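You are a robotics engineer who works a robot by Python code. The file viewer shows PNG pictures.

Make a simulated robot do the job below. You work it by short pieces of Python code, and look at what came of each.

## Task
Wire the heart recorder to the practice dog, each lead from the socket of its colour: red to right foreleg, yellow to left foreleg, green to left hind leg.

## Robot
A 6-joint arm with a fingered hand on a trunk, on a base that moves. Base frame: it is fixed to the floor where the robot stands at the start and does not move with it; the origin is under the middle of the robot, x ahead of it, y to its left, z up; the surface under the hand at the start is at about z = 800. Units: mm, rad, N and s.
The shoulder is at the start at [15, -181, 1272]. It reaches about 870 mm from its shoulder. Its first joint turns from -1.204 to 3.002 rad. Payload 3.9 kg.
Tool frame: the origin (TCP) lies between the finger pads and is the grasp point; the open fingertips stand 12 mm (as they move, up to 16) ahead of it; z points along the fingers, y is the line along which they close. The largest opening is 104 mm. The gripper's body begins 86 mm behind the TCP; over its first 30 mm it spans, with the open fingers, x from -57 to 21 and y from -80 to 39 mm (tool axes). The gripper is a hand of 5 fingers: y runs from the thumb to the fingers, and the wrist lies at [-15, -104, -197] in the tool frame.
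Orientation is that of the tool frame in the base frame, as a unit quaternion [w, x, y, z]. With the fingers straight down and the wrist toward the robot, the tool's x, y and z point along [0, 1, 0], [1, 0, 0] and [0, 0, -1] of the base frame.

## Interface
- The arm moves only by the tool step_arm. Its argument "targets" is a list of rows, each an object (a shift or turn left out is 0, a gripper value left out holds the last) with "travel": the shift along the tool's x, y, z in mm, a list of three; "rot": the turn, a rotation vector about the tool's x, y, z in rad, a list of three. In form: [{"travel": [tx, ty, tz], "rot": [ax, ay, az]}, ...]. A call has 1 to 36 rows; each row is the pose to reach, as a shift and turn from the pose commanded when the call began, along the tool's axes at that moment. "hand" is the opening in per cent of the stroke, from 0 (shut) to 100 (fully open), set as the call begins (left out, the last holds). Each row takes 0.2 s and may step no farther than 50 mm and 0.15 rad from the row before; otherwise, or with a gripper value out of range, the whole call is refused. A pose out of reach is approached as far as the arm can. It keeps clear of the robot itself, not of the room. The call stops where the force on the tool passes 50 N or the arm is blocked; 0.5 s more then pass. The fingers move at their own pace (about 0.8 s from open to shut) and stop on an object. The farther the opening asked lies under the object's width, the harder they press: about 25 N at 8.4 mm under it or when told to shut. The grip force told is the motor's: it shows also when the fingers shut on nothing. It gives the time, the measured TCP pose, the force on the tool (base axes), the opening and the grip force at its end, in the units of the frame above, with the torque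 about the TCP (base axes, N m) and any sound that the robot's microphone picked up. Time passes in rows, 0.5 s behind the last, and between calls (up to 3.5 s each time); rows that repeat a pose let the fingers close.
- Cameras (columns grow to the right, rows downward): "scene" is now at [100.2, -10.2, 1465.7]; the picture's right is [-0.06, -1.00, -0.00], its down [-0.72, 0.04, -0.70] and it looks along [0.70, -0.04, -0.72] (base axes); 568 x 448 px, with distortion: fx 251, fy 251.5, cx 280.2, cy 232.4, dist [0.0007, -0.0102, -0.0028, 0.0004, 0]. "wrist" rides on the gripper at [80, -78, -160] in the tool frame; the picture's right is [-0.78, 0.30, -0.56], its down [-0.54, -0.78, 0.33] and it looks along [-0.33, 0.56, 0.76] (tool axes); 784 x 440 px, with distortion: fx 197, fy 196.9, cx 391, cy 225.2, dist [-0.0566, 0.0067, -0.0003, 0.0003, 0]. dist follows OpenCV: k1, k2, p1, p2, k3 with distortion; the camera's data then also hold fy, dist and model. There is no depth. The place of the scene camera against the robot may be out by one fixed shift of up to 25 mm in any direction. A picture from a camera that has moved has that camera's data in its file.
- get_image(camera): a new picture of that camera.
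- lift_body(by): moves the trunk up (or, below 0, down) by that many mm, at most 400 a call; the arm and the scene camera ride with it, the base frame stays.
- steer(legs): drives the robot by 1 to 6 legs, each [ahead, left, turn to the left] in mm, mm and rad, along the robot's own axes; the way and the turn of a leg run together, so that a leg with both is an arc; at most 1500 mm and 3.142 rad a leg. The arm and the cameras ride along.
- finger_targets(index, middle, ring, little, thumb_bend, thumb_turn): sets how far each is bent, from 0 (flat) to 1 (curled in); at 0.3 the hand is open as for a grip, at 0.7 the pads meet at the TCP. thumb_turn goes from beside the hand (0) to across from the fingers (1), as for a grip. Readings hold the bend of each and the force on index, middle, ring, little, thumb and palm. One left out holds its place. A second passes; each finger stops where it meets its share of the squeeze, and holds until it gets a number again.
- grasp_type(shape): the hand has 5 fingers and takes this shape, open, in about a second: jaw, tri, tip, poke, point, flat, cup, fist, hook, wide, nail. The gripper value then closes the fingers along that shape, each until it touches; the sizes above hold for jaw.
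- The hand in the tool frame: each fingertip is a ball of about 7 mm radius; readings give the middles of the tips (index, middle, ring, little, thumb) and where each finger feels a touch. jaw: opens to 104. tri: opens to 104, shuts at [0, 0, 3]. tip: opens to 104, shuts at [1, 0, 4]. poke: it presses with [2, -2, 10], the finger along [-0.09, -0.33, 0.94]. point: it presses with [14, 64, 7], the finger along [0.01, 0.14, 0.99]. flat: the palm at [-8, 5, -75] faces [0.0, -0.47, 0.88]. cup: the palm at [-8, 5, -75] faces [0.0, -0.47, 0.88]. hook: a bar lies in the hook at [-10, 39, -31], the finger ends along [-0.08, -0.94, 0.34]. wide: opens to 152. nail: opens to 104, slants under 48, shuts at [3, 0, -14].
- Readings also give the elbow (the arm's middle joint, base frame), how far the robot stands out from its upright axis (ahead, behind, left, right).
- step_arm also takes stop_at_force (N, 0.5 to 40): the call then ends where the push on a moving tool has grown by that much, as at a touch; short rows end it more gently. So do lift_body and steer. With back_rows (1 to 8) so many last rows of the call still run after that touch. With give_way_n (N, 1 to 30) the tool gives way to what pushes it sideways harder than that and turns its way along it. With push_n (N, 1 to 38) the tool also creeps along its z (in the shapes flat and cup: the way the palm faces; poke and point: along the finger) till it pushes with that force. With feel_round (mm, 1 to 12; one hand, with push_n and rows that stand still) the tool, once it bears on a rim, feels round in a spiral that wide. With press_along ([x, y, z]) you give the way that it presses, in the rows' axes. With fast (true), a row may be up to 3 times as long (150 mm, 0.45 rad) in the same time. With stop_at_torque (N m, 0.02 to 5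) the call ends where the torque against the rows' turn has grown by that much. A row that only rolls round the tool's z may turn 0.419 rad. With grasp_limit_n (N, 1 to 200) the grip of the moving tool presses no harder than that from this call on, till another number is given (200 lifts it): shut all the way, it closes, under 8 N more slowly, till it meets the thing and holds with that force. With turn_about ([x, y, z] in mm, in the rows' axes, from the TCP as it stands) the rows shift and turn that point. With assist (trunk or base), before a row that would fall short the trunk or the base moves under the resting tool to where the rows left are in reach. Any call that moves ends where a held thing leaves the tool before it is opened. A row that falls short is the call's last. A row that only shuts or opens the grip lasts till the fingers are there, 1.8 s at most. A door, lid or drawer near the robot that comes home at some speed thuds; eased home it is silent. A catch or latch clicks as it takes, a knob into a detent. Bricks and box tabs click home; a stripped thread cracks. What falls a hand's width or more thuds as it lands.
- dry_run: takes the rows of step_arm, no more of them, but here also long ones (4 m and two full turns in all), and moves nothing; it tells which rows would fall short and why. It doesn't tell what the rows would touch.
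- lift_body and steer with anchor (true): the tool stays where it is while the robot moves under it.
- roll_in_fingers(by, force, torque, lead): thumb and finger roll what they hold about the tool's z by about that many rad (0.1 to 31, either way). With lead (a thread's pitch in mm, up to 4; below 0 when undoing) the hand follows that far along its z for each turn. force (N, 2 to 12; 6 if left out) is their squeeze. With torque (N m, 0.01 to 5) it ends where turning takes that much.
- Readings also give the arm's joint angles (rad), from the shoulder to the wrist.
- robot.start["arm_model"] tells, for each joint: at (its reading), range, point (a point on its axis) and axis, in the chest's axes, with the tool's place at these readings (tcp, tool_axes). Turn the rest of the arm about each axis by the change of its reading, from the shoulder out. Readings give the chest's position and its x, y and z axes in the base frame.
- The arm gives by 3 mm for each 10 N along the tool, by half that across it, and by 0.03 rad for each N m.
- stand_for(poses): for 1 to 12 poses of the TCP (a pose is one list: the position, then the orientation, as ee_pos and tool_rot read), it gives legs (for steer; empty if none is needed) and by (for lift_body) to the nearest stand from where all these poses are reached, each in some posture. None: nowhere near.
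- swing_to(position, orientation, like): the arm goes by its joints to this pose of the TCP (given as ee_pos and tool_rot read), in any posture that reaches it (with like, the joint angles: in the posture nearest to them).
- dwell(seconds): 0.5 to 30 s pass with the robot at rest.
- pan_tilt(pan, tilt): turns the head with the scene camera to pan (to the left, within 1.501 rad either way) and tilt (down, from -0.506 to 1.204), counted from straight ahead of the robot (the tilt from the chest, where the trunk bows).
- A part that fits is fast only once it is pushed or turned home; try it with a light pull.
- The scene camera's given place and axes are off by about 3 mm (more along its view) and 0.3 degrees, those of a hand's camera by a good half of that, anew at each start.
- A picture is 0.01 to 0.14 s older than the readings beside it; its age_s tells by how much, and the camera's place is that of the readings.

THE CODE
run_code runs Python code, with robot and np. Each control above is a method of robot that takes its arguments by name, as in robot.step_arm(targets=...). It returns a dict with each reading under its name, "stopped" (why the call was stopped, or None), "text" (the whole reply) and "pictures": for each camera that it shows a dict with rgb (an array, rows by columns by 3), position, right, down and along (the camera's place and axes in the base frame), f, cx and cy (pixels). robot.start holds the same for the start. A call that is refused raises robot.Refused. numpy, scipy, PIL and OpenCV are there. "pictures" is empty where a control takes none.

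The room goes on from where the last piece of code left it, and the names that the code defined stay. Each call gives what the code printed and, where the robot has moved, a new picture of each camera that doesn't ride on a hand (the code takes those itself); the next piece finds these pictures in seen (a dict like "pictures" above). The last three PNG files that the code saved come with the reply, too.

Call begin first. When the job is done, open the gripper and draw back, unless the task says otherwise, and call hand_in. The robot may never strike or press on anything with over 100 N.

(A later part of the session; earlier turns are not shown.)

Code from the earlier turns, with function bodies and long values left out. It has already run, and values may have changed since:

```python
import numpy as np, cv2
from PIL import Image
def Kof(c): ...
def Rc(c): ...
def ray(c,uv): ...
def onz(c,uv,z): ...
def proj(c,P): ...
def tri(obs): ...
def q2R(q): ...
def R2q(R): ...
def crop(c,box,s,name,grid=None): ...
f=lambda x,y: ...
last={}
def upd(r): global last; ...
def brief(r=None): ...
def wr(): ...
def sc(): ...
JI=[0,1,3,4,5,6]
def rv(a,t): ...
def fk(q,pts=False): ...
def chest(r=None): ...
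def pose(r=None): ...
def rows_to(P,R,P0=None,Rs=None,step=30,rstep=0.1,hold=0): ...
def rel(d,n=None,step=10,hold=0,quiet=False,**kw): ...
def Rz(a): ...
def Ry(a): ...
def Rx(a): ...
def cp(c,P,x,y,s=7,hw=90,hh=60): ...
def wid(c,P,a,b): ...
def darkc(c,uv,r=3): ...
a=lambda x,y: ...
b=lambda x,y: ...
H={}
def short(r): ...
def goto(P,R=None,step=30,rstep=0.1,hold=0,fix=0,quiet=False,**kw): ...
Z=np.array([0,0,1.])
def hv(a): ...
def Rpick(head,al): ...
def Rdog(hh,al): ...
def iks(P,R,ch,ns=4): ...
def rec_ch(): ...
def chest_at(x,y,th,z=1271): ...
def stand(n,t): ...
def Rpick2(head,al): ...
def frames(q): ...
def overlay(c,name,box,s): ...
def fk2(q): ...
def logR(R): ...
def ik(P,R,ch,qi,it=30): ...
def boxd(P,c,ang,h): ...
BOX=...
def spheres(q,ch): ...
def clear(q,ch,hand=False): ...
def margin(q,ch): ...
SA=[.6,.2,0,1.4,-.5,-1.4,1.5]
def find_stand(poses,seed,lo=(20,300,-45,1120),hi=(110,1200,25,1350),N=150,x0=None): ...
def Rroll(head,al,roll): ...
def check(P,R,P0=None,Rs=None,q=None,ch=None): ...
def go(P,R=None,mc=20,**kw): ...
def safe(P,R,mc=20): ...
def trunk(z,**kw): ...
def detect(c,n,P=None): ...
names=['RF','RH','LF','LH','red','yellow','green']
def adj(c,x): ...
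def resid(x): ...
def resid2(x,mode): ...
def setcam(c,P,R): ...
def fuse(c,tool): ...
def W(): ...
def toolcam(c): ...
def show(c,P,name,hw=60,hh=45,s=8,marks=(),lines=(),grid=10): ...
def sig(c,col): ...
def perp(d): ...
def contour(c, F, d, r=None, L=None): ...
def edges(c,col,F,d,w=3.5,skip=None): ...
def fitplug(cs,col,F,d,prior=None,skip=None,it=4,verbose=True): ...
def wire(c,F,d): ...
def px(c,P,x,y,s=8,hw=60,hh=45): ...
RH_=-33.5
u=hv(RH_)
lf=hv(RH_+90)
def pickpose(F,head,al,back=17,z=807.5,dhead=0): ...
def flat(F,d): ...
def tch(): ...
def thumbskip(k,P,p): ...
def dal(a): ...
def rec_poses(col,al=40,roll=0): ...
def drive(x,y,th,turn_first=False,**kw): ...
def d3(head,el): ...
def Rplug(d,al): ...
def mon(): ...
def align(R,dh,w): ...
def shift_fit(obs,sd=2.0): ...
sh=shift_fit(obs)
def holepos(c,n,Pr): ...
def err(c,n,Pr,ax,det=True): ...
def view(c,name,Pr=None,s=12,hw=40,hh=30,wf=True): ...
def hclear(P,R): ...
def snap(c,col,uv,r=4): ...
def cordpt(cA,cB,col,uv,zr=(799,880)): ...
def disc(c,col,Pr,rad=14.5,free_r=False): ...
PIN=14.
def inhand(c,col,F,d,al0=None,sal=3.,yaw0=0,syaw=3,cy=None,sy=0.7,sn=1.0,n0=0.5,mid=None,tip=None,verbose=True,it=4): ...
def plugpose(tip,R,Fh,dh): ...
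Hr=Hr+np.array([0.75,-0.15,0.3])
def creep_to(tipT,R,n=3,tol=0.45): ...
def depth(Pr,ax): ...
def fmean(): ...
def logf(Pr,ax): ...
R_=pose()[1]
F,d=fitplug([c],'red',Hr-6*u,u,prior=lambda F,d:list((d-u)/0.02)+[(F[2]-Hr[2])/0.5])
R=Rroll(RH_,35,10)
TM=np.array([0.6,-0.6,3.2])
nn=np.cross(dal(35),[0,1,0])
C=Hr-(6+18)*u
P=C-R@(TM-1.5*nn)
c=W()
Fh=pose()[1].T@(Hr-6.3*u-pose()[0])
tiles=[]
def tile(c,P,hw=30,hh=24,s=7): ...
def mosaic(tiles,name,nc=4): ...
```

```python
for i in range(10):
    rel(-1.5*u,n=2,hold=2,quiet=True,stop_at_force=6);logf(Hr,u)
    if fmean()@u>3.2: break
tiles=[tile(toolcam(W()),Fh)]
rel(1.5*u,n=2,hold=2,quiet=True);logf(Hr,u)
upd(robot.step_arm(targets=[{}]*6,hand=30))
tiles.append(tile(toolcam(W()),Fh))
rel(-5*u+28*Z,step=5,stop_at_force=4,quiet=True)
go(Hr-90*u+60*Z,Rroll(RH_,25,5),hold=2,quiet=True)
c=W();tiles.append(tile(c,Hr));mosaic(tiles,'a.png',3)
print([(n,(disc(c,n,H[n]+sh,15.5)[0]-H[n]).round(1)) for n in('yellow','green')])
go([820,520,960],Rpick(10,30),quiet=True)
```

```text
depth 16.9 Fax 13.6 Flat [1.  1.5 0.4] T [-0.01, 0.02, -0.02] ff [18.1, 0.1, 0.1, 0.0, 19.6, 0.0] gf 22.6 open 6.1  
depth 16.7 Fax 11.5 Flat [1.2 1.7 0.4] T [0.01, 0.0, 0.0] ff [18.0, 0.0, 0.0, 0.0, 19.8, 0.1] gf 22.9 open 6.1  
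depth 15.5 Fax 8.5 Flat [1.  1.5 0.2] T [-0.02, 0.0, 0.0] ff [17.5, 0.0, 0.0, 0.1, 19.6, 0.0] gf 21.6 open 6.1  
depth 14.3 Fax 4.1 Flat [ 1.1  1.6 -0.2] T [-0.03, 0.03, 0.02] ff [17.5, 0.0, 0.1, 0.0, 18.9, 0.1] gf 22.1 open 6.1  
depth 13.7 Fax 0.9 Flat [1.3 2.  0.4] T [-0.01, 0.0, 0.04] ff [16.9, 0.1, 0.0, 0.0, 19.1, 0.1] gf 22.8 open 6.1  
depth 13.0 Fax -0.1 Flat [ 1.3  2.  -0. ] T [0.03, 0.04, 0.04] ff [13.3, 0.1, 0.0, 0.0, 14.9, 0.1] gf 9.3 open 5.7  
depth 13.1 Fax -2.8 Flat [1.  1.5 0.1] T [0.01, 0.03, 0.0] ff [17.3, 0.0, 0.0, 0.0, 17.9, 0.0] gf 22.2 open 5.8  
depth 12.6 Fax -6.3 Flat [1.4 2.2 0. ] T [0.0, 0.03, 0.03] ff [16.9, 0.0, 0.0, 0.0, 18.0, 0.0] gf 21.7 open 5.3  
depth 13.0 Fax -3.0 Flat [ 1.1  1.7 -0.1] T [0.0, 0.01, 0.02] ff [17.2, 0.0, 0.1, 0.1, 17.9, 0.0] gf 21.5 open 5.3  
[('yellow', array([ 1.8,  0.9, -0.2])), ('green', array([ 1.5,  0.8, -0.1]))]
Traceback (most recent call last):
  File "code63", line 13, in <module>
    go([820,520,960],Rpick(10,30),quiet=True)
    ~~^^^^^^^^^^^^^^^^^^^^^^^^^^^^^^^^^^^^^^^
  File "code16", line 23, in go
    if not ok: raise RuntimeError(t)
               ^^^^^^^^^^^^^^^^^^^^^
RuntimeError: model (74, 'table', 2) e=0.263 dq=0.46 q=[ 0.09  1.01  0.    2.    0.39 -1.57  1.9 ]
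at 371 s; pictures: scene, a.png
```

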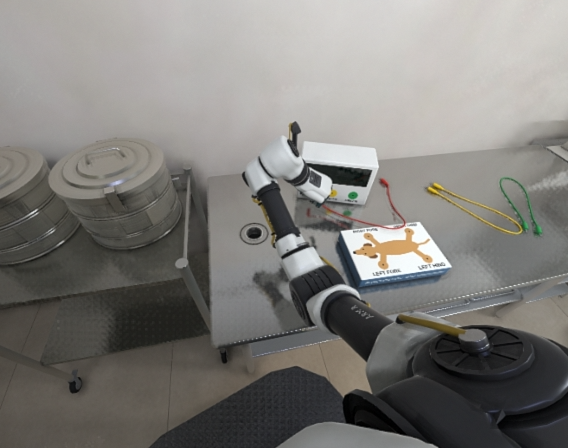

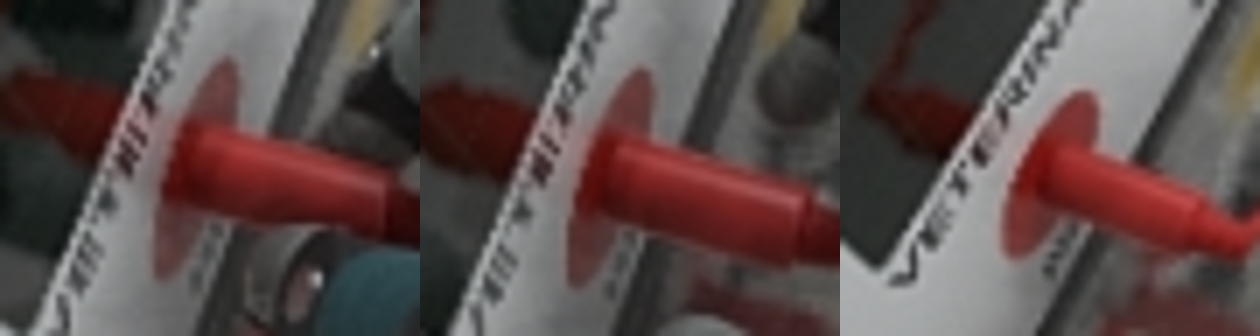

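```python
for n in H: 
    if n in names: H[n]=H[n]+np.array([1.5,0.9,0])
go([850,640,940],Rpick(20,15),quiet=True)
drive(*stand(70,800),0)
go([830,330,900],Rpick(60,10),hold=3,quiet=True);RV=[W()]
crop(RV[0],(0,0,784,440),2,'w.png',50)
```

```text
t 376.7 stop: None pos [745.5, 325.4, 941.5] x [0.923 0.284 0.26 ] z [ 0.246  0.083 -0.966] F [0.0, -0.1, 0.0] T [0.02, 0.0, -0.01] open 29.2 gf 0.2 ff [0.0, 0.0, 0.0, 0.1, 0.0, 0.0] q [0.407, 0.499, 0.0, 1.963, -0.044, -1.869, 1.272]
base [261.9, 758.6, 0.002] n 68 [502.0, 301.0, 284.0, 486.0]
at 379 s; pictures: scene, w.png
```

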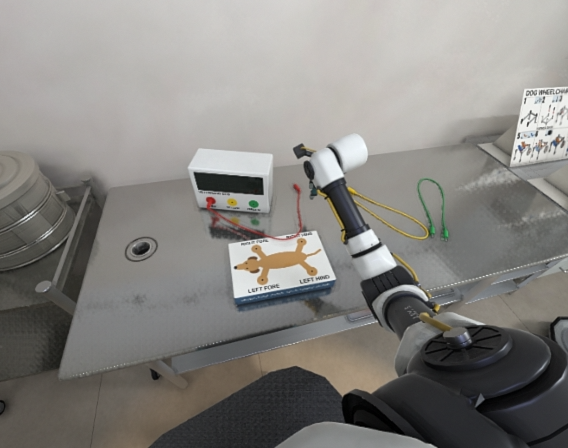

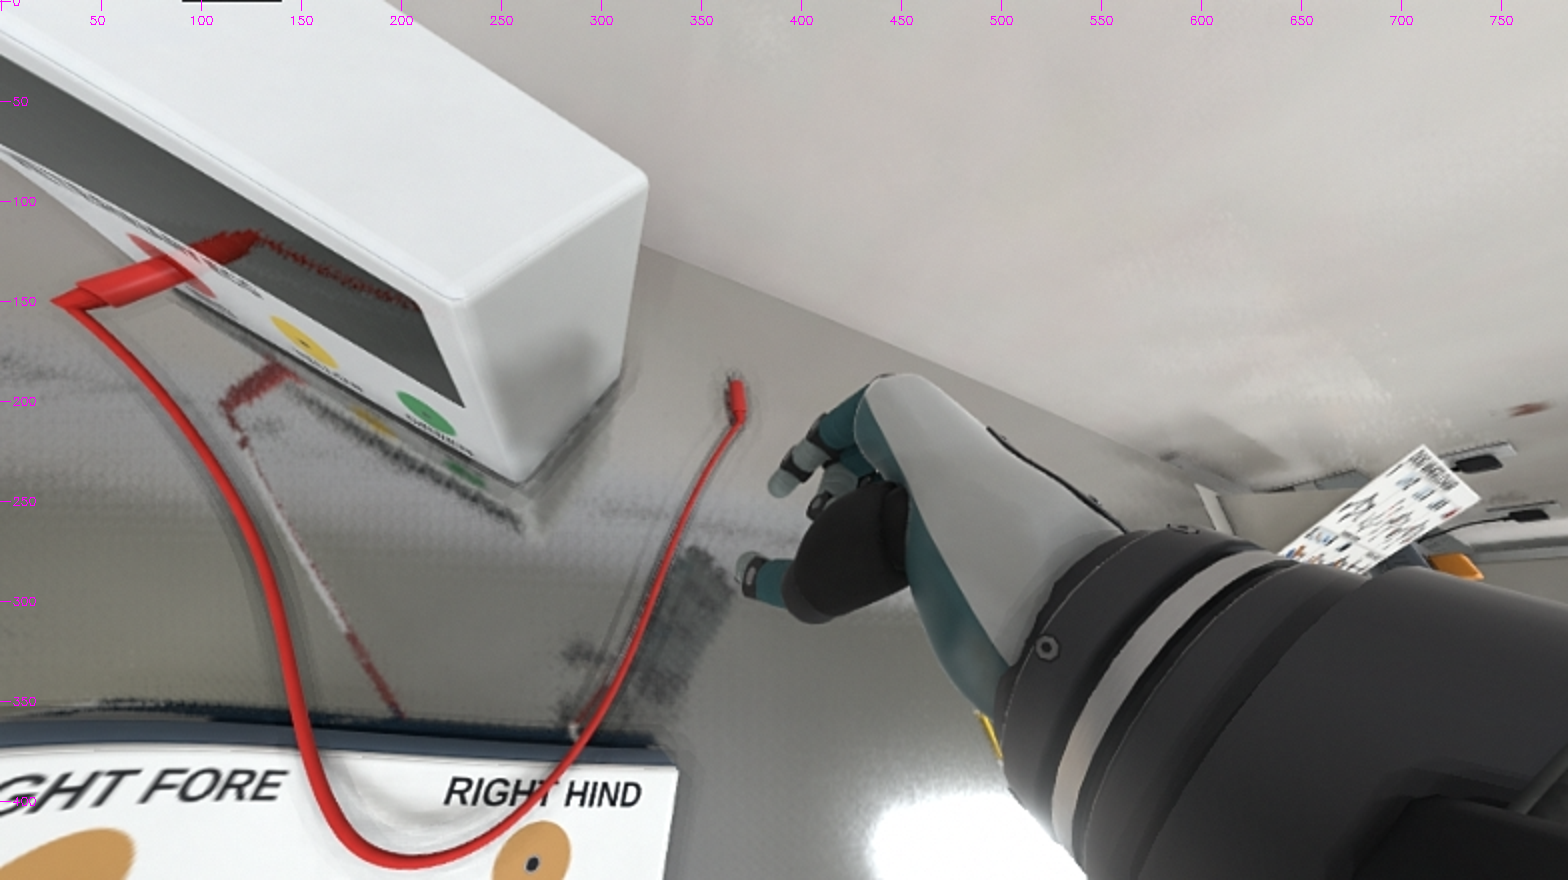

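```python
cA=RV[0]
go([790,270,880],Rpick(5,10),hold=3,quiet=True);cB=W()
go([790,400,900],Rpick(5,10),hold=3,quiet=True);cC=W()
for x,y in[(690,500),(668,560),(650,610),(632,655),(608,695),(585,735)]:
    print(cordpt(cA,cB,'red',(x/2,y/2)),cordpt(cA,cC,'red',(x/2,y/2)))
crop(cB,(200,160,560,440),3,'v0.png',20);crop(cC,(200,160,560,440),3,'v1.png',20)
```

```text
(array([873.182, 342.935, 803.825]), 104, np.float64(9.1)) (array([872.917, 343.15 , 804.651]), 80, np.float64(7.8))
(array([833.289, 363.489, 805.46 ]), 108, np.float64(11.6)) (array([832.889, 363.917, 807.783]), 86, np.float64(8.2))
(array([803.866, 377.681, 811.511]), 122, np.float64(15.1)) (array([803.569, 378.308, 816.199]), 81, np.float64(9.0))
(array([781.343, 389.892, 821.303]), 123, np.float64(16.3)) (array([781.438, 390.248, 825.249]), 78, np.float64(7.9))
code43:11: RuntimeWarning: invalid value encountered in divide
  return (w@Ps)/w.sum(),round(v.max()),round(w.sum()/w.max()*.25,1)
code43:11: RuntimeWarning: invalid value encountered in scalar divide
  return (w@Ps)/w.sum(),round(v.max()),round(w.sum()/w.max()*.25,1)
(array([763.838, 401.295, 828.321]), 125, np.float64(20.5)) (array([nan, nan, nan]), 0, np.float64(nan))
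(array([747.943, 412.565, 822.719]), 119, np.float64(10.2)) (array([755.319, 412.546, 869.252]), 1, np.float64(4.3))
at 383 s; pictures: scene, v0.png, v1.png
```

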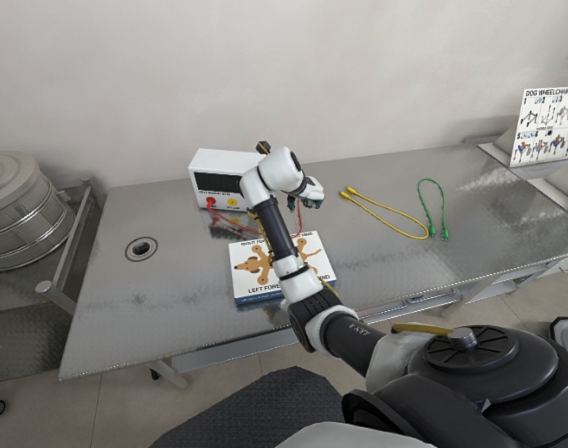

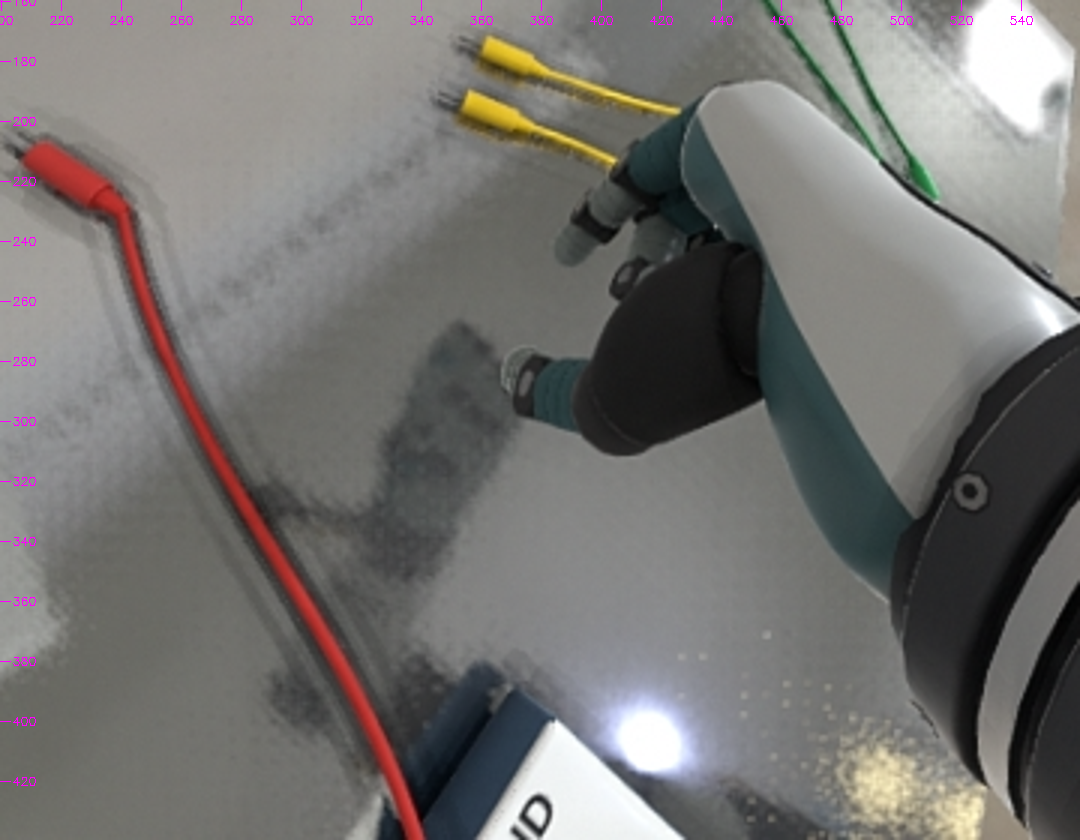

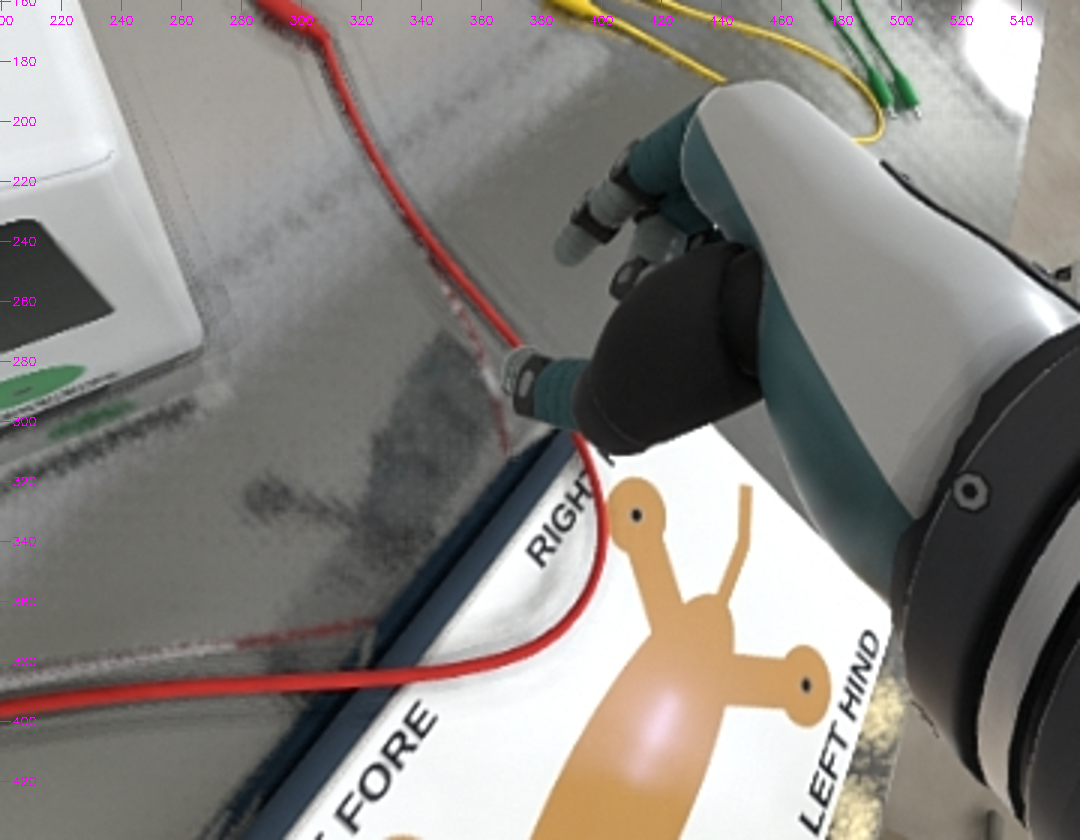

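```python
for x,y in[(300,590),(345,660),(372,715),(395,770)]:
    print(cordpt(cB,cC,'red',(200+x/3,160+y/3)))
Cc,_,_=cordpt(cB,cC,'red',(200+372/3,160+715/3))
R=Rpick(135,0);P=Cc-R@[0.5,-0.5,2.8];print(Cc,hclear(P,R))
go([790,360,900],Rpick(70,0),quiet=True)
go(P+[0,0,45],R,quiet=True);go(P,R,step=5,hold=2,fix=1,stop_at_force=3,quiet=True)
upd(robot.step_arm(targets=[{}]*8,hand=0,grasp_limit_n=6));mon()
c=W();show(toolcam(c),[0,0,0],'v1.png',hw=60,hh=45,s=8)
```

```text
(array([811.266, 373.932, 812.201]), 85, np.float64(5.6))
(array([789.95 , 384.849, 819.995]), 87, np.float64(5.2))
(array([777.502, 392.051, 830.833]), 23, np.float64(4.2))
(array([777.247, 391.671, 872.335]), 2, np.float64(9.6))
[777.502 392.051 830.833] {'rec': (58, 7), 'dog': (20, 11), 'table': (36, 1)}
t 394.8 open 0.0 gf 5.4 ff 0.1 0.0 I [1.9, 2.1, 3.4] None T [0.3, -7.2, 3.2] None
at 395 s; pictures: scene, v1.png
```

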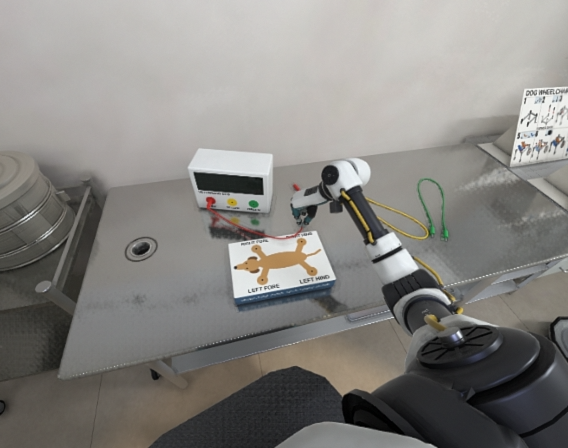

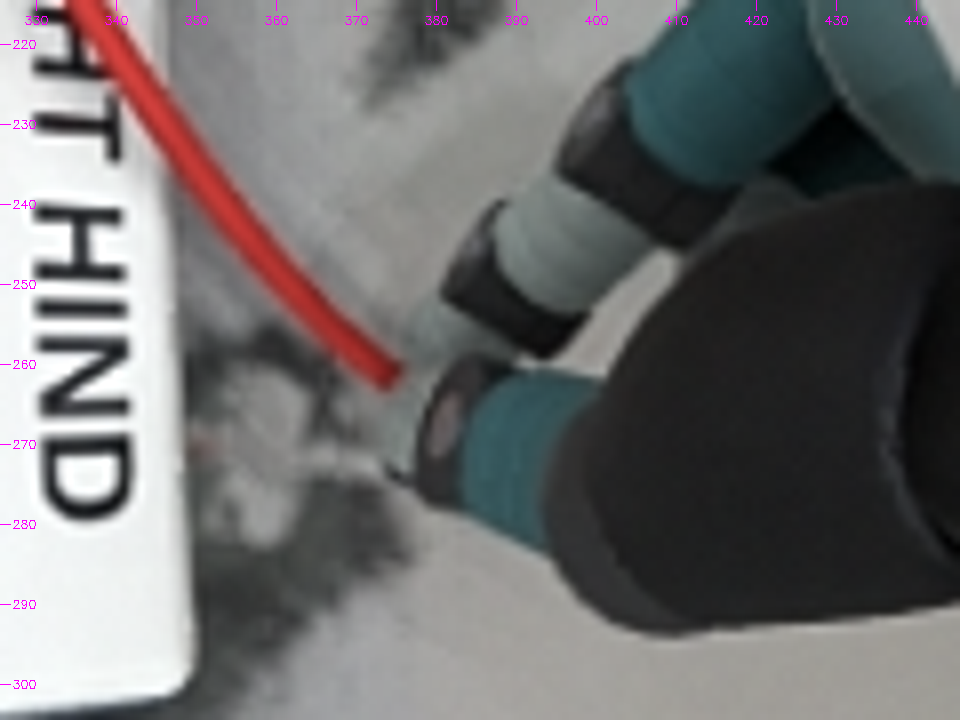

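```python
rel([-5,-10,25],step=5,hold=2,quiet=True);mon()
c=W();show(toolcam(c),[0,0,0],'v1.png',hw=120,hh=90,s=4)
```

```text
t 396.5 open 0.0 gf 6.2 ff 0.0 0.0 I [1.9, 2.1, 3.4] None T [0.3, -7.2, 3.2] None
at 397 s; pictures: scene, v1.png
```

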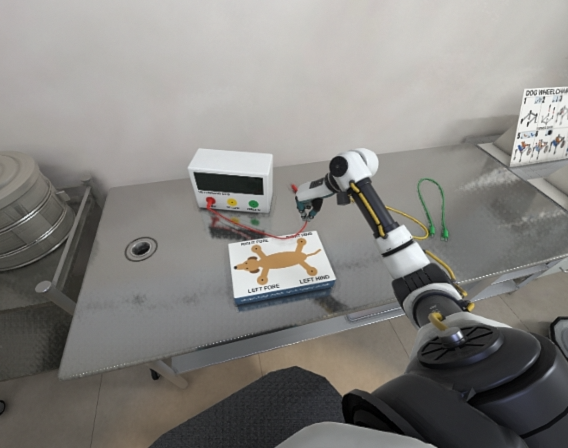

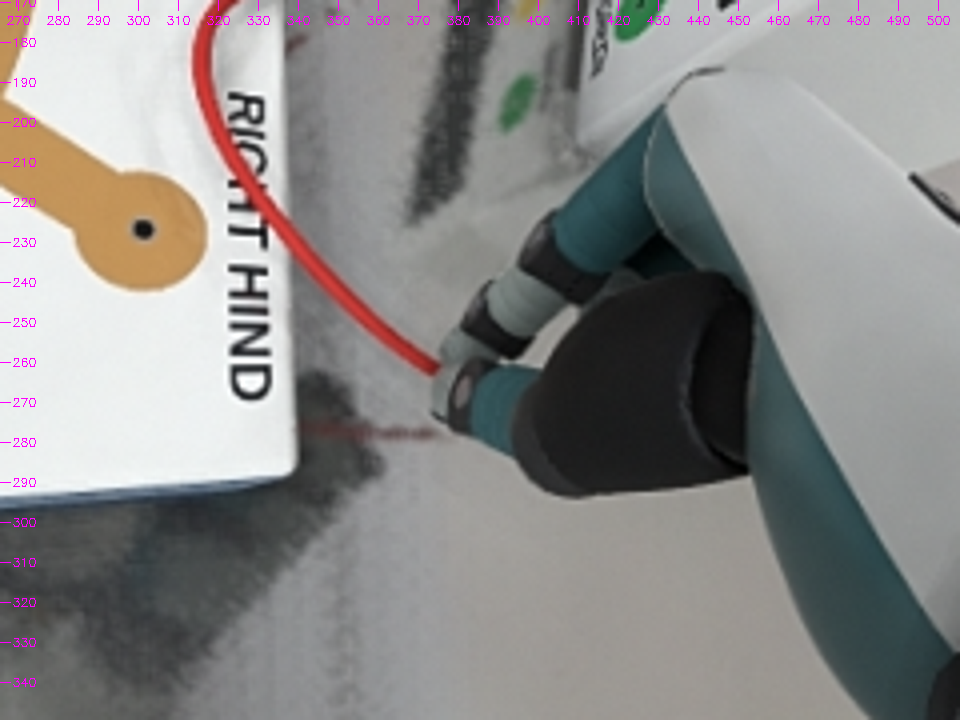

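```python
go([745,330,915],Rpick(110,0),step=8,quiet=True,stop_at_force=2.5)
go([735,325,945],step=6,quiet=True,stop_at_force=2.5)
cs=sc();crop(cs,(230,150,400,290),6,'a.png',20)
c=W();crop(c,(0,0,784,440),2,'w.png',50)
```

```text
at 404 s; pictures: scene, a.png, w.png
```

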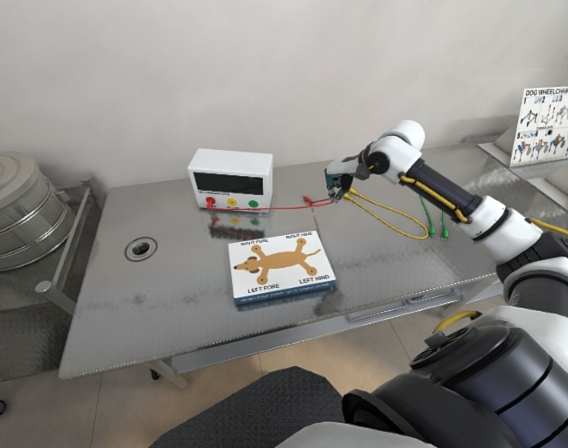

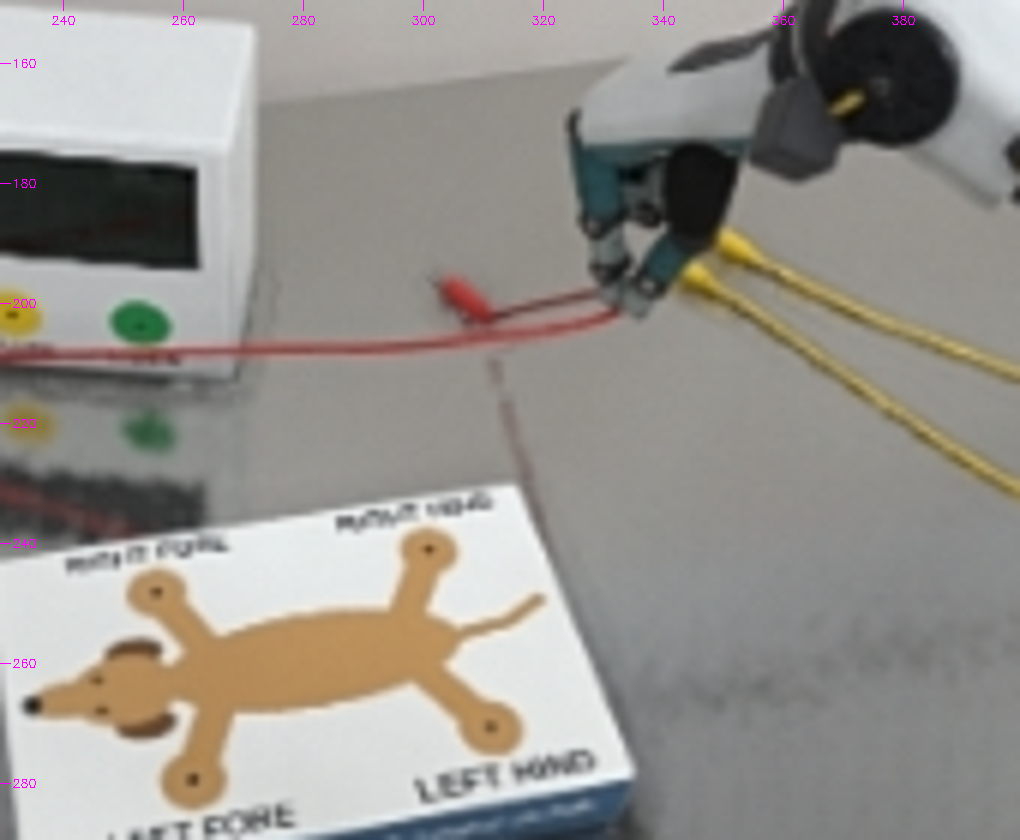

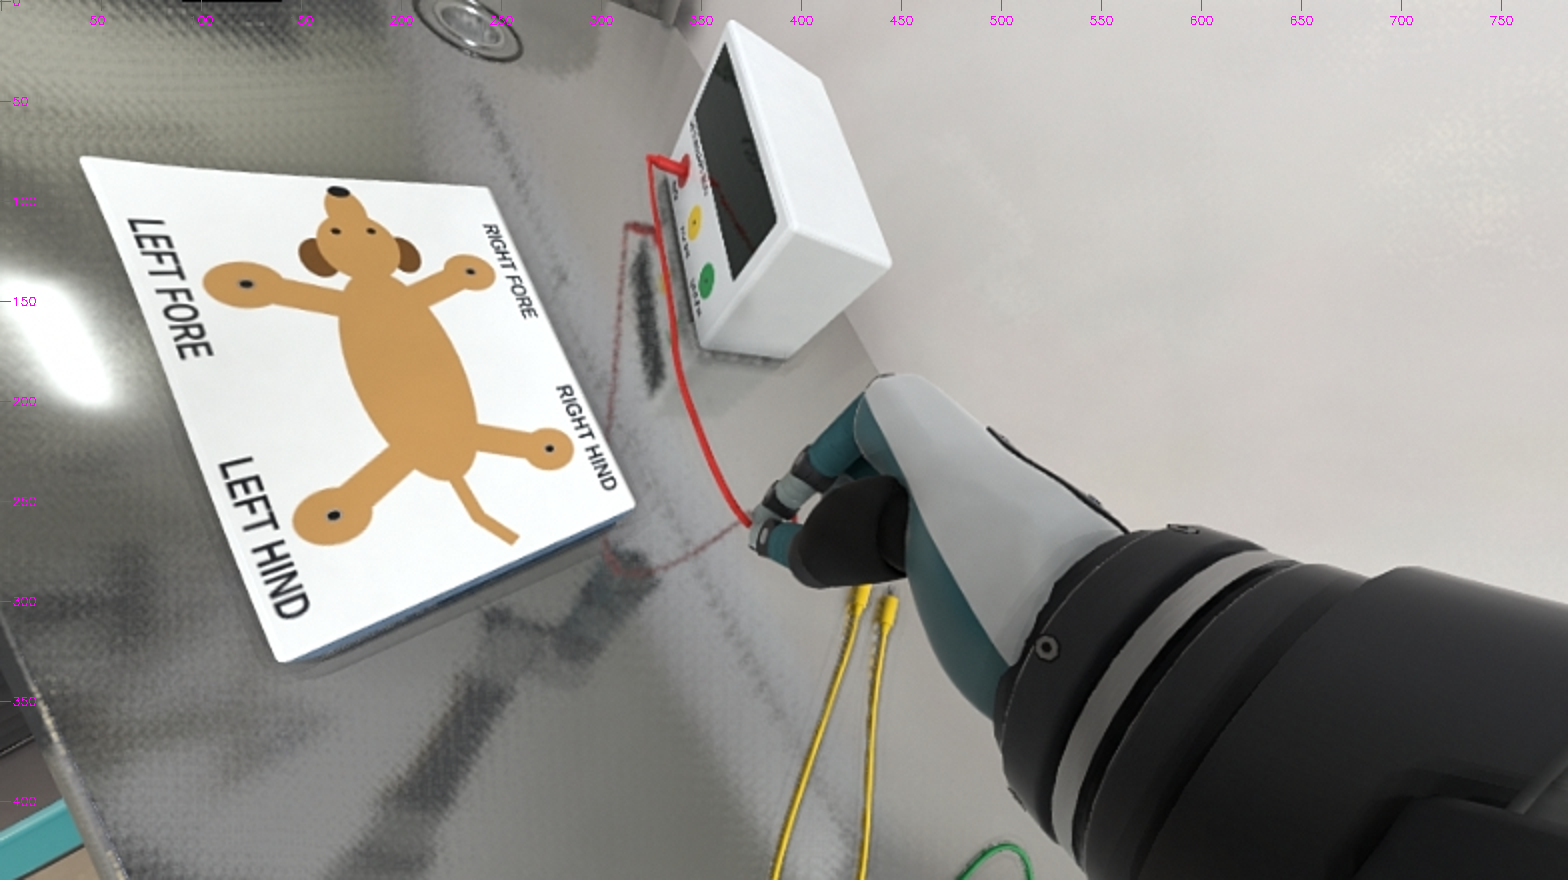

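```python
go([728,348,972],step=5,quiet=True,stop_at_force=2.5)
cs=sc();crop(cs,(230,150,400,290),5,'a.png',20)
go([715,420,900],step=8,quiet=True)
go([705,440,862],step=8,quiet=True,stop_at_force=3)
upd(robot.step_arm(targets=[{}]*5,hand=30))
rel([0,0,35],quiet=True)
go([790,300,890],Rpick(60,5),hold=3,quiet=True);RV=[W()]
crop(RV[0],(100,60,600,440),3,'w.png',20)
```

```text
at 420 s; pictures: scene, a.png, w.png
```

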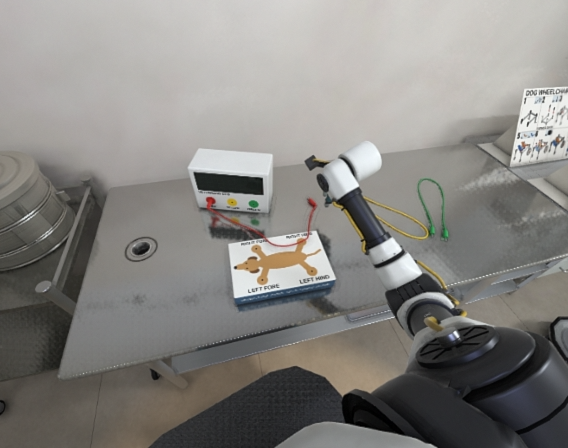

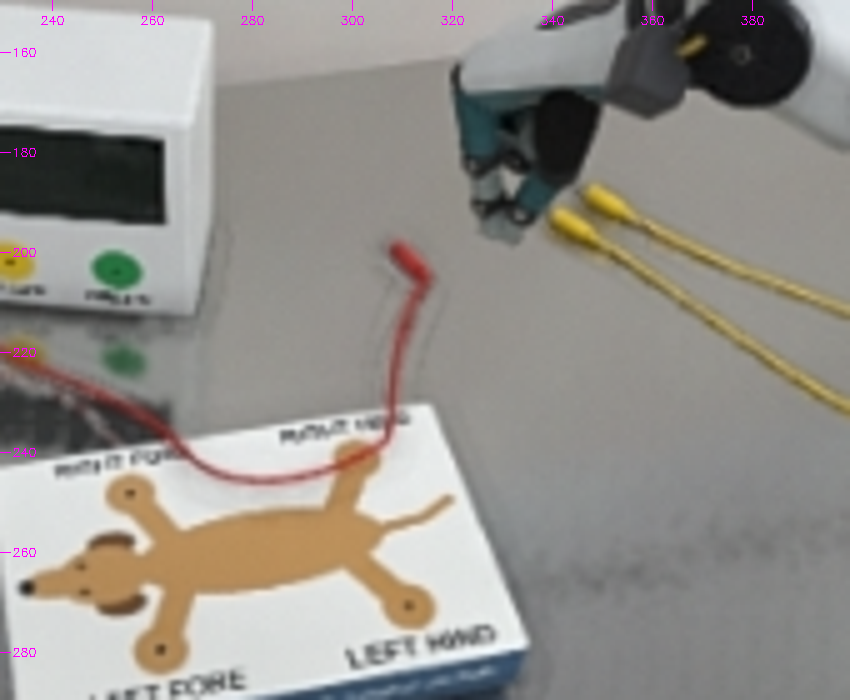

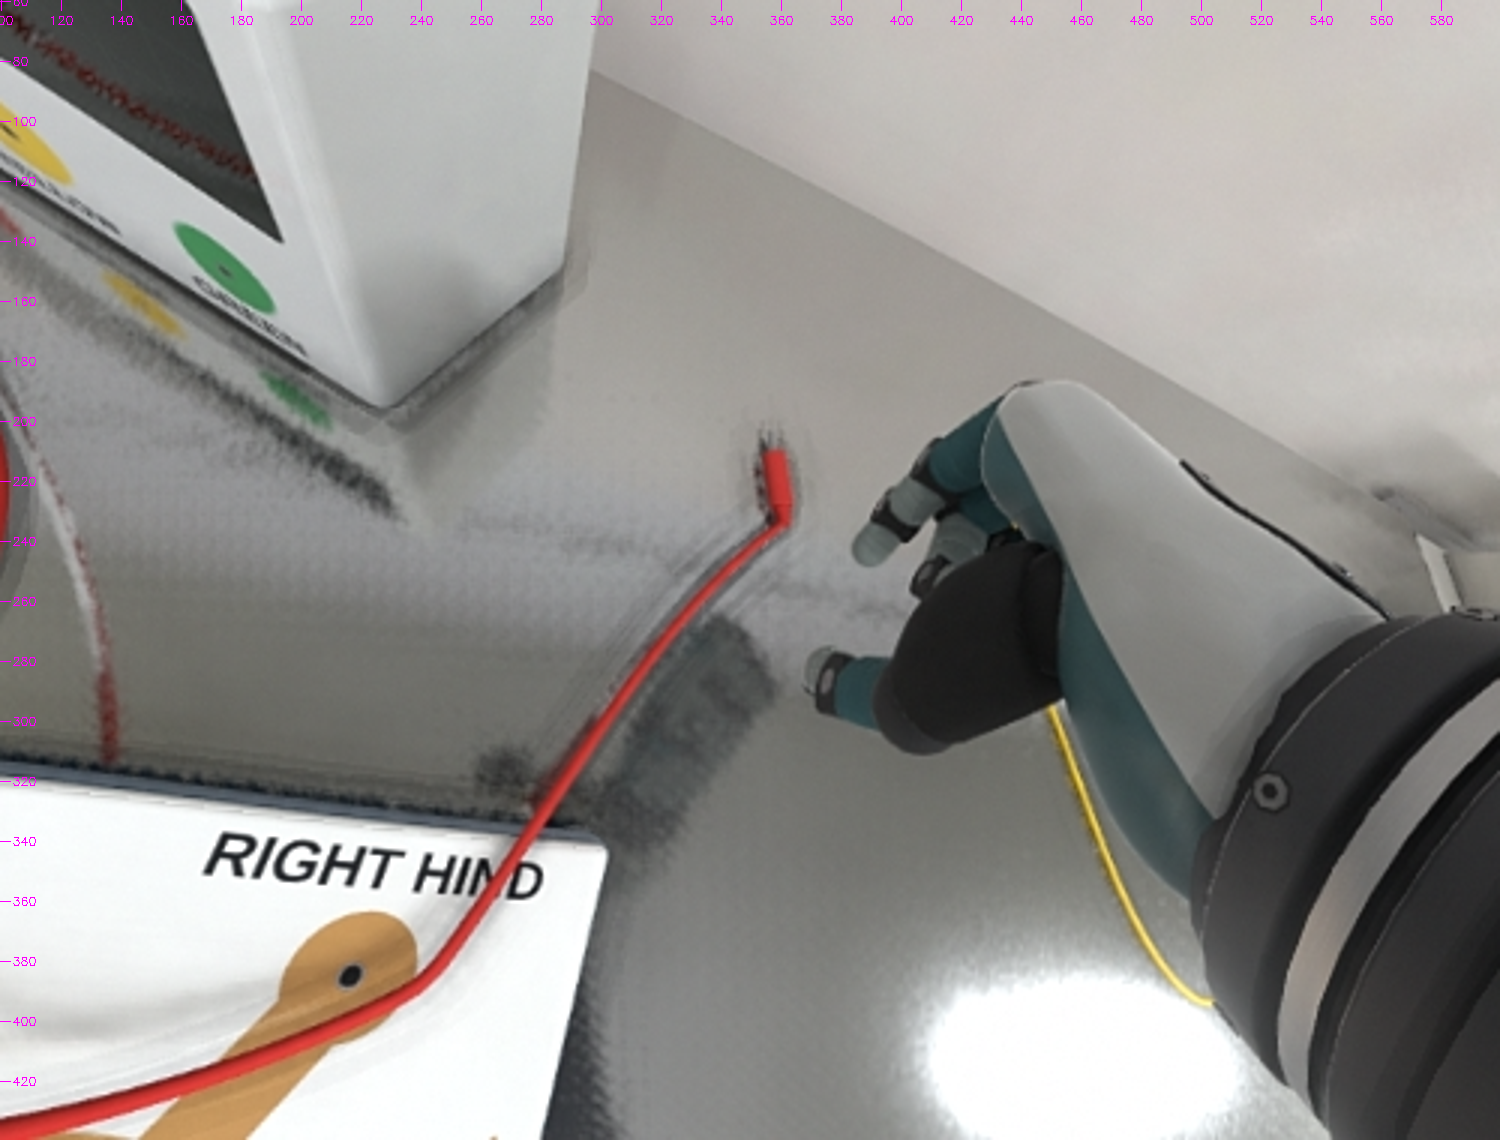

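```python
def initflat(c,fpx,bpx):
    F=onz(c,fpx,806);B=onz(c,bpx,806);print('len',np.linalg.norm(F-B).round(1));return F,(F-B)/np.linalg.norm(F-B)
F,d=initflat(RV[0],(100+773/3-.5,60+455/3-.5),(100+781/3-.5,60+508/3-.5))
F,d=fitplug(RV,'red',F,d,prior=flat)
def nailpose(F,d,al,back=19,roll=0):
    head=np.degrees(np.arctan2(d[1],d[0]));R=Rroll(head,al,roll);C=F-back*hv(head);C[2]=807.5
    return C-R@np.array([2.6,-0.8,-14.6]),R
Pp,Rp=nailpose(F,d,16);print(hclear(Pp,Rp))
q,e=ik(Pp,Rp,chest(),SA);print(q.round(2),e,clear(q,chest()))
def dogpose(n,hh,al,dep,back=19,up=0):
    R=Rdog(hh,al);return H[n]+(PIN-dep+back+up)*Z-R@np.array([2.6,-1.8,-13.5]),R
for hh in(110,130,150,170):
    print('h',hh);P1,R1=dogpose('RF',hh,16,8);print(hclear(P1,R1))
    for sd in([.2,.2,0,1.7,.6,-1.2,-2],[.2,.2,0,1.7,-2.3,.9,1.1]):
        find_stand([(P1,R1),(P1+60*Z,R1)],sd,N=120,lo=(20,600,-40,1150),hi=(90,1150,25,1350))
```

```text
len 28.6
fit F [883.907 288.832 805.988] d [0.999 0.05  0.   ] head 2.9 elev 0.0 n [25] rms 0.10 bias -0.35
{'rec': (111, 12), 'dog': (114, 14), 'table': (-5, 1)}
[ 0.7   0.27  0.    0.97 -0.39 -1.27  1.54] 8.383803091647685e-05 (39, 'rec', 14)
h 110
{'rec': (143, 0), 'dog': (16, 10), 'table': (58, 2)}
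margin 0.09 n,t,th,z [  59. 1133.   21. 1330.] xy [ 335. 1085.]
      [-0.74  0.82  1.36 -1.19 -0.85  1.18] (4, 'dog', 14)
      [-1.02  1.1   1.61 -0.91 -1.07  1.21] (34, 'dog', 14)
margin 0.09 n,t,th,z [  80. 1136.   13. 1330.] xy [ 356. 1082.]
      [-0.6   0.76  1.38 -1.3  -0.73  1.07] (4, 'dog', 14)
      [-0.79  0.96  1.62 -1.03 -0.89  0.99] (34, 'dog', 14)
h 130
{'rec': (146, 0), 'dog': (16, 10), 'table': (58, 2)}
margin 0.16 n,t,th,z [  58. 1035.  -15. 1241.] xy [310. 990.]
      [-0.03  0.17  1.82  0.2  -0.4  -1.43] (7, 'table', 14)
      [-0.    0.2   1.97  0.16 -0.57 -1.35] (44, 'dog', 14)
margin 0.16 n,t,th,z [  24.  966.  -23. 1151.] xy [260. 931.]
      [ 0.25  0.15  1.84 -2.72  0.65  1.5 ] (7, 'table', 14)
      [ 0.34  0.18  1.96 -2.77  0.84  1.62] (44, 'dog', 14)
h 150
{'rec': (149, 10), 'dog': (16, 10), 'table': (58, 2)}
margin 0.16 n,t,th,z [  88. 1004.  -16. 1328.] xy [331. 952.]
      [-0.08  0.33  1.67  1.36 -0.45 -2.47] (7, 'table', 14)
      [-0.11  0.35  1.86  1.07 -0.5  -2.13] (43, 'dog', 14)
margin 0.16 n,t,th,z [  29. 1110.   -9. 1282.] xy [ 300. 1070.]
      [ 0.03  0.59  1.12 -0.77  0.56 -0.16] (7, 'table', 14)
      [-0.04  0.71  1.31 -0.84  0.46  0.06] (43, 'dog', 14)
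h 170
{'rec': (145, 10), 'dog': (16, 10), 'table': (58, 2)}
margin -0.09 n,t,th,z [  84.  812.  -17. 1348.] xy [280. 767.]
      [ 0.01 -0.04  1.58  1.21 -0.81 -2.73] (-4, 'dog', 14)
      [-0.02 -0.07  1.79  1.03 -0.9  -2.51] (30, 'dog', 14)
margin -0.09 n,t,th,z [  28.  609.   13. 1321.] xy [177. 584.]
      [ 0.04 -0.03  1.25 -1.38  0.26 -0.12] (-4, 'dog', 14)
      [ 0.03  0.08  1.48 -2.03  0.31  0.67] (30, 'dog', 14)
at 420 s; pictures: none, as the robot has not moved
```

```python
Rt_=Rpick(10,25)
go([870,240,860],Rt_,quiet=True)
upd(robot.grasp_type(shape='nail'));upd(robot.step_arm(targets=[{}]*5,hand=22))
go([890,240,812],Rt_,quiet=True,step=8,stop_at_force=3)
rel([0,0,-24],step=1,stop_at_force=2,quiet=True)
upd(robot.step_arm(targets=[{}]*4,push_n=2,press_along=(pose()[1].T@[0,0,-1.]).tolist()));brief()
P_,R_=pose();print([(P_+R_@t).round(1) for t in last['fingertips']],[None if t is None else (P_+R_@t).round(1) for t in (last.get('touch') or [])])
c=W();show(toolcam(c),[0,0,-14],'v1.png',hw=60,hh=45,s=8)
rel([0,0,30],quiet=True)
```

```text
t 433.7 stop: stopped in row 21: the force on the tool changed by as much as was asked; the commanded pose now lies on the row's line, as far along as the tool got pos [889.8, 240.2, 794.1] x [0.896 0.157 0.416] z [ 0.409  0.077 -0.909] F [1.2, -0.5, 1.0] T [0.02, 0.02, 0.01] open 23.4 gf 0.0 ff [0.0, 0.0, 0.0, 0.0, 1.3, 0.1] q [0.691, 0.375, 0.0, 0.929, -0.223, -1.016, 1.471]
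    ['touch: [-, -, -, -, [-1.9, -22.1, -6.9]]', "joints allow a turn about the tool's z of: [0.524, -1.745]", "stopped in row 21: the force on the tool changed by as much as was asked; the commanded pose now lies on the row's line, as far along as the tool got"]
t 434.7 stop: None pos [889.8, 240.0, 793.8] x [0.896 0.157 0.416] z [ 0.409  0.077 -0.909] F [-0.1, 0.4, 2.7] T [0.04, 0.06, 0.0] open 23.8 gf 0.0 ff [0.3, 0.0, 0.0, 0.0, 2.1, 0.1] q [0.693, 0.375, 0.0, 0.925, -0.223, -1.012, 1.471]
    ['mean force: [0.05, -0.45, 1.64]', 'touch: [[-3.1, 21.7, -8.2], -, -, -, [-2.1, -21.8, -8.2]]', "joints allow a turn about the tool's z of: [0.698, -1.745]"]
[array([890.1, 220. , 808.5]), array([863. , 237.5, 833.4]), array([844.1, 238.6, 833.4]), array([830.9, 237.2, 835.5]), array([882.6, 258.8, 809.5])] [array([887.5, 217.5, 799.9]), None, None, None, array([880.8, 260.5, 800.5])]
at 436 s; pictures: scene, v1.png
```

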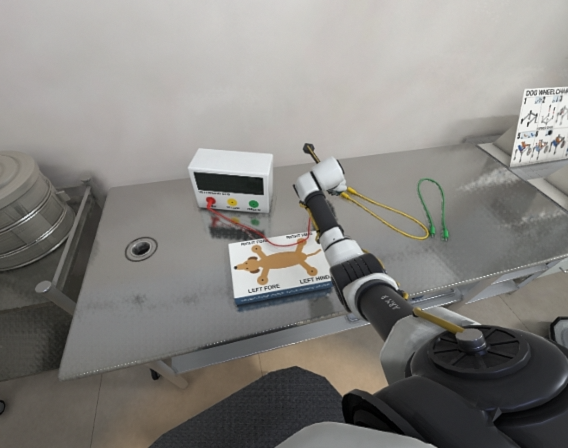

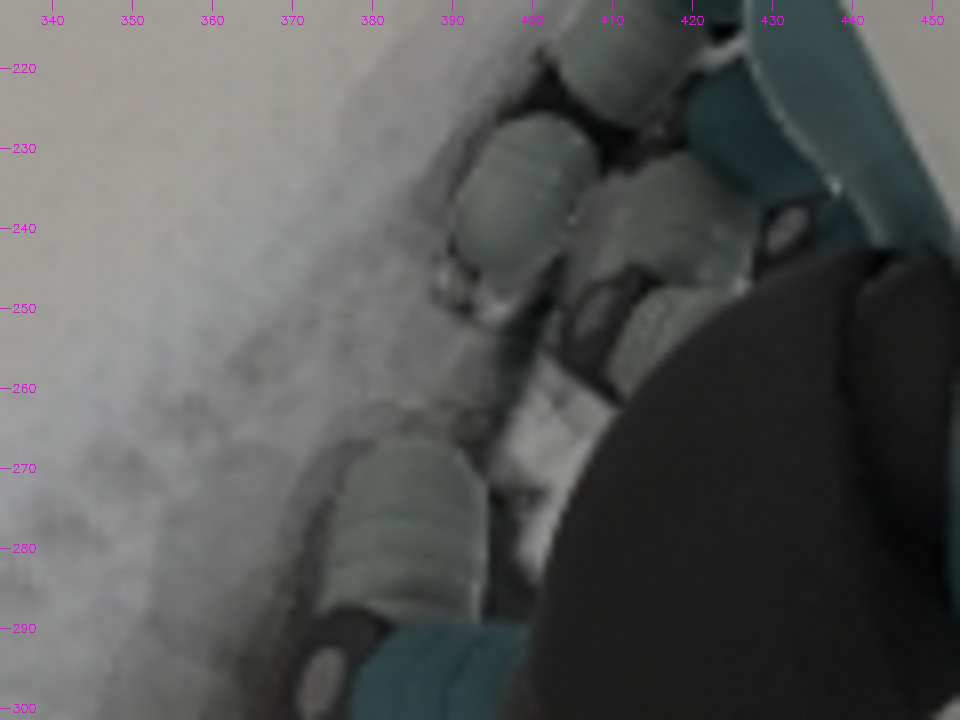

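```python
def clear2(q,ch,cam=15):
    C,rr=spheres(q,ch);C,rr=C[:-1],rr[:-1].copy();rr[14]-=cam;best=(1e9,None,None)
    for n,(c_,a,h) in BOX.items():
        dd=boxd(C,c_,a,h)-rr;i=int(dd.argmin())
        if dd[i]<best[0]: best=(round(float(dd[i])),n,i)
    return best
def margin(q,ch):
    return min((q[1]-0.05)/0.25,(q[3]-0.45)/0.3,(2.25-q[3])/.3,(1.98-abs(q[5]))/0.25,(abs(q[5])-.2)/.35,(2.85-abs(q[4]))/.3,(3-abs(q[6]))/.3,clear2(q,ch,25)[0]/40)
SD=[.1,.3,0,1.7,.6,-.6,-1.8]
for hh in(120,135,150):
    P1,R1=dogpose('RF',hh,20,8,back=21);print('h',hh)
    b_=find_stand([(P1,R1),(P1+50*Z,R1)],SD,N=200,lo=(20,800,-40,1150),hi=(90,1150,25,1340))
```

```text
h 120
margin 0.95 n,t,th,z [  33. 1003.   22. 1288.] xy [277. 965.]
      [-0.67  0.8   1.68 -1.02 -0.82  0.8 ] (15, 'dog', 14)
      [-0.85  1.06  1.86 -0.84 -1.02  0.87] (43, 'dog', 14)
h 135
margin 0.95 n,t,th,z [  35.  941.   18. 1276.] xy [265. 904.]
      [-0.58  0.75  1.72 -1.17 -0.54  0.72] (21, 'table', 14)
      [-0.7   0.95  1.89 -0.97 -0.7   0.68] (49, 'dog', 14)
h 150
margin 0.95 n,t,th,z [  36. 1145.  -29. 1267.] xy [ 316. 1102.]
      [ 0.44  0.34  1.25  1.4  -0.86 -2.51] (21, 'table', 14)
      [ 0.43  0.37  1.42  1.3  -0.89 -2.31] (47, 'dog', 14)
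at 436 s; pictures: none, as the robot has not moved
```

```python
def sim(wps,ch,qs):
    q,e=ik(*wps[0],ch,qs);print('start',q[JI].round(2),e<2e-3,clear(q,ch))
    for a_,b__ in zip(wps[:-1],wps[1:]):
        w,e,q,dq=check(np.array(b__[0],float),b__[1],np.array(a_[0],float),a_[1],q,ch);print('  ',q[JI].round(2),'e %.3f dq %.2f'%(e,dq),w,'elbow',(ch[0]+ch[1]@fk2(q)[2][2]).round())
    return q
ch=chest_at(265,904,18,1276);P1,R1=dogpose('RF',135,20,8,back=21)
sim([([790,440,870],Rpick(30,20)),([770,520,880],Rpick(90,20)),([760,540,900],Rpick(110,-25)),(P1+40*Z,R1),(P1,R1)],ch,SA)
sim([([790,440,870],Rpick(30,20)),([770,520,890],Rpick(60,-20)),(P1+40*Z,R1),(P1,R1)],ch,SA)
Pp,Rp=nailpose(F,d,20,back=21);q,e=ik(Pp,Rp,chest(),last['joint angles']);print(q,e,clear(q,chest()))
```

```text
start [-0.67  1.32  1.73  0.28 -0.82  2.29] False (83, 'dog', 13)
   [-0.7   1.38  1.35 -0.69  0.33  2.52] e 0.218 dq 0.59 (64, 'dog', 13) elbow [ 416.  423. 1210.]
   [-0.58  1.19  2.05  0.23 -0.85  0.67] e 0.316 dq 2.01 (76, 'dog', 13) elbow [ 387.  432. 1160.]
   [-0.67  0.89  1.86 -1.   -0.66  0.66] e 0.146 dq 0.19 (42, 'dog', 14) elbow [ 311.  459. 1098.]
   [-0.58  0.75  1.72 -1.17 -0.54  0.72] e 0.000 dq 0.09 (21, 'table', 14) elbow [ 297.  488. 1061.]
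start [-0.67  1.32  1.73  0.28 -0.82  2.29] False (83, 'dog', 13)
   [-0.99  2.01  1.96  0.59 -1.03  2.06] e 0.025 dq 0.13 (90, 'dog', 13) elbow [ 556.  496. 1327.]
   [-1.15  1.83  1.92 -0.75 -1.34  1.42] e 0.485 dq 0.08 (65, 'dog', 14) elbow [ 519.  462. 1283.]
   [-1.15  1.94  1.88 -0.72 -1.43  1.55] e 0.887 dq 0.07 (71, 'dog', 14) elbow [ 545.  482. 1296.]
[ 0.643  0.279  0.     1.051 -0.375 -1.241  1.584] 0.0008829568532279727 (47, 'rec', 14)
at 436 s; pictures: none, as the robot has not moved
```

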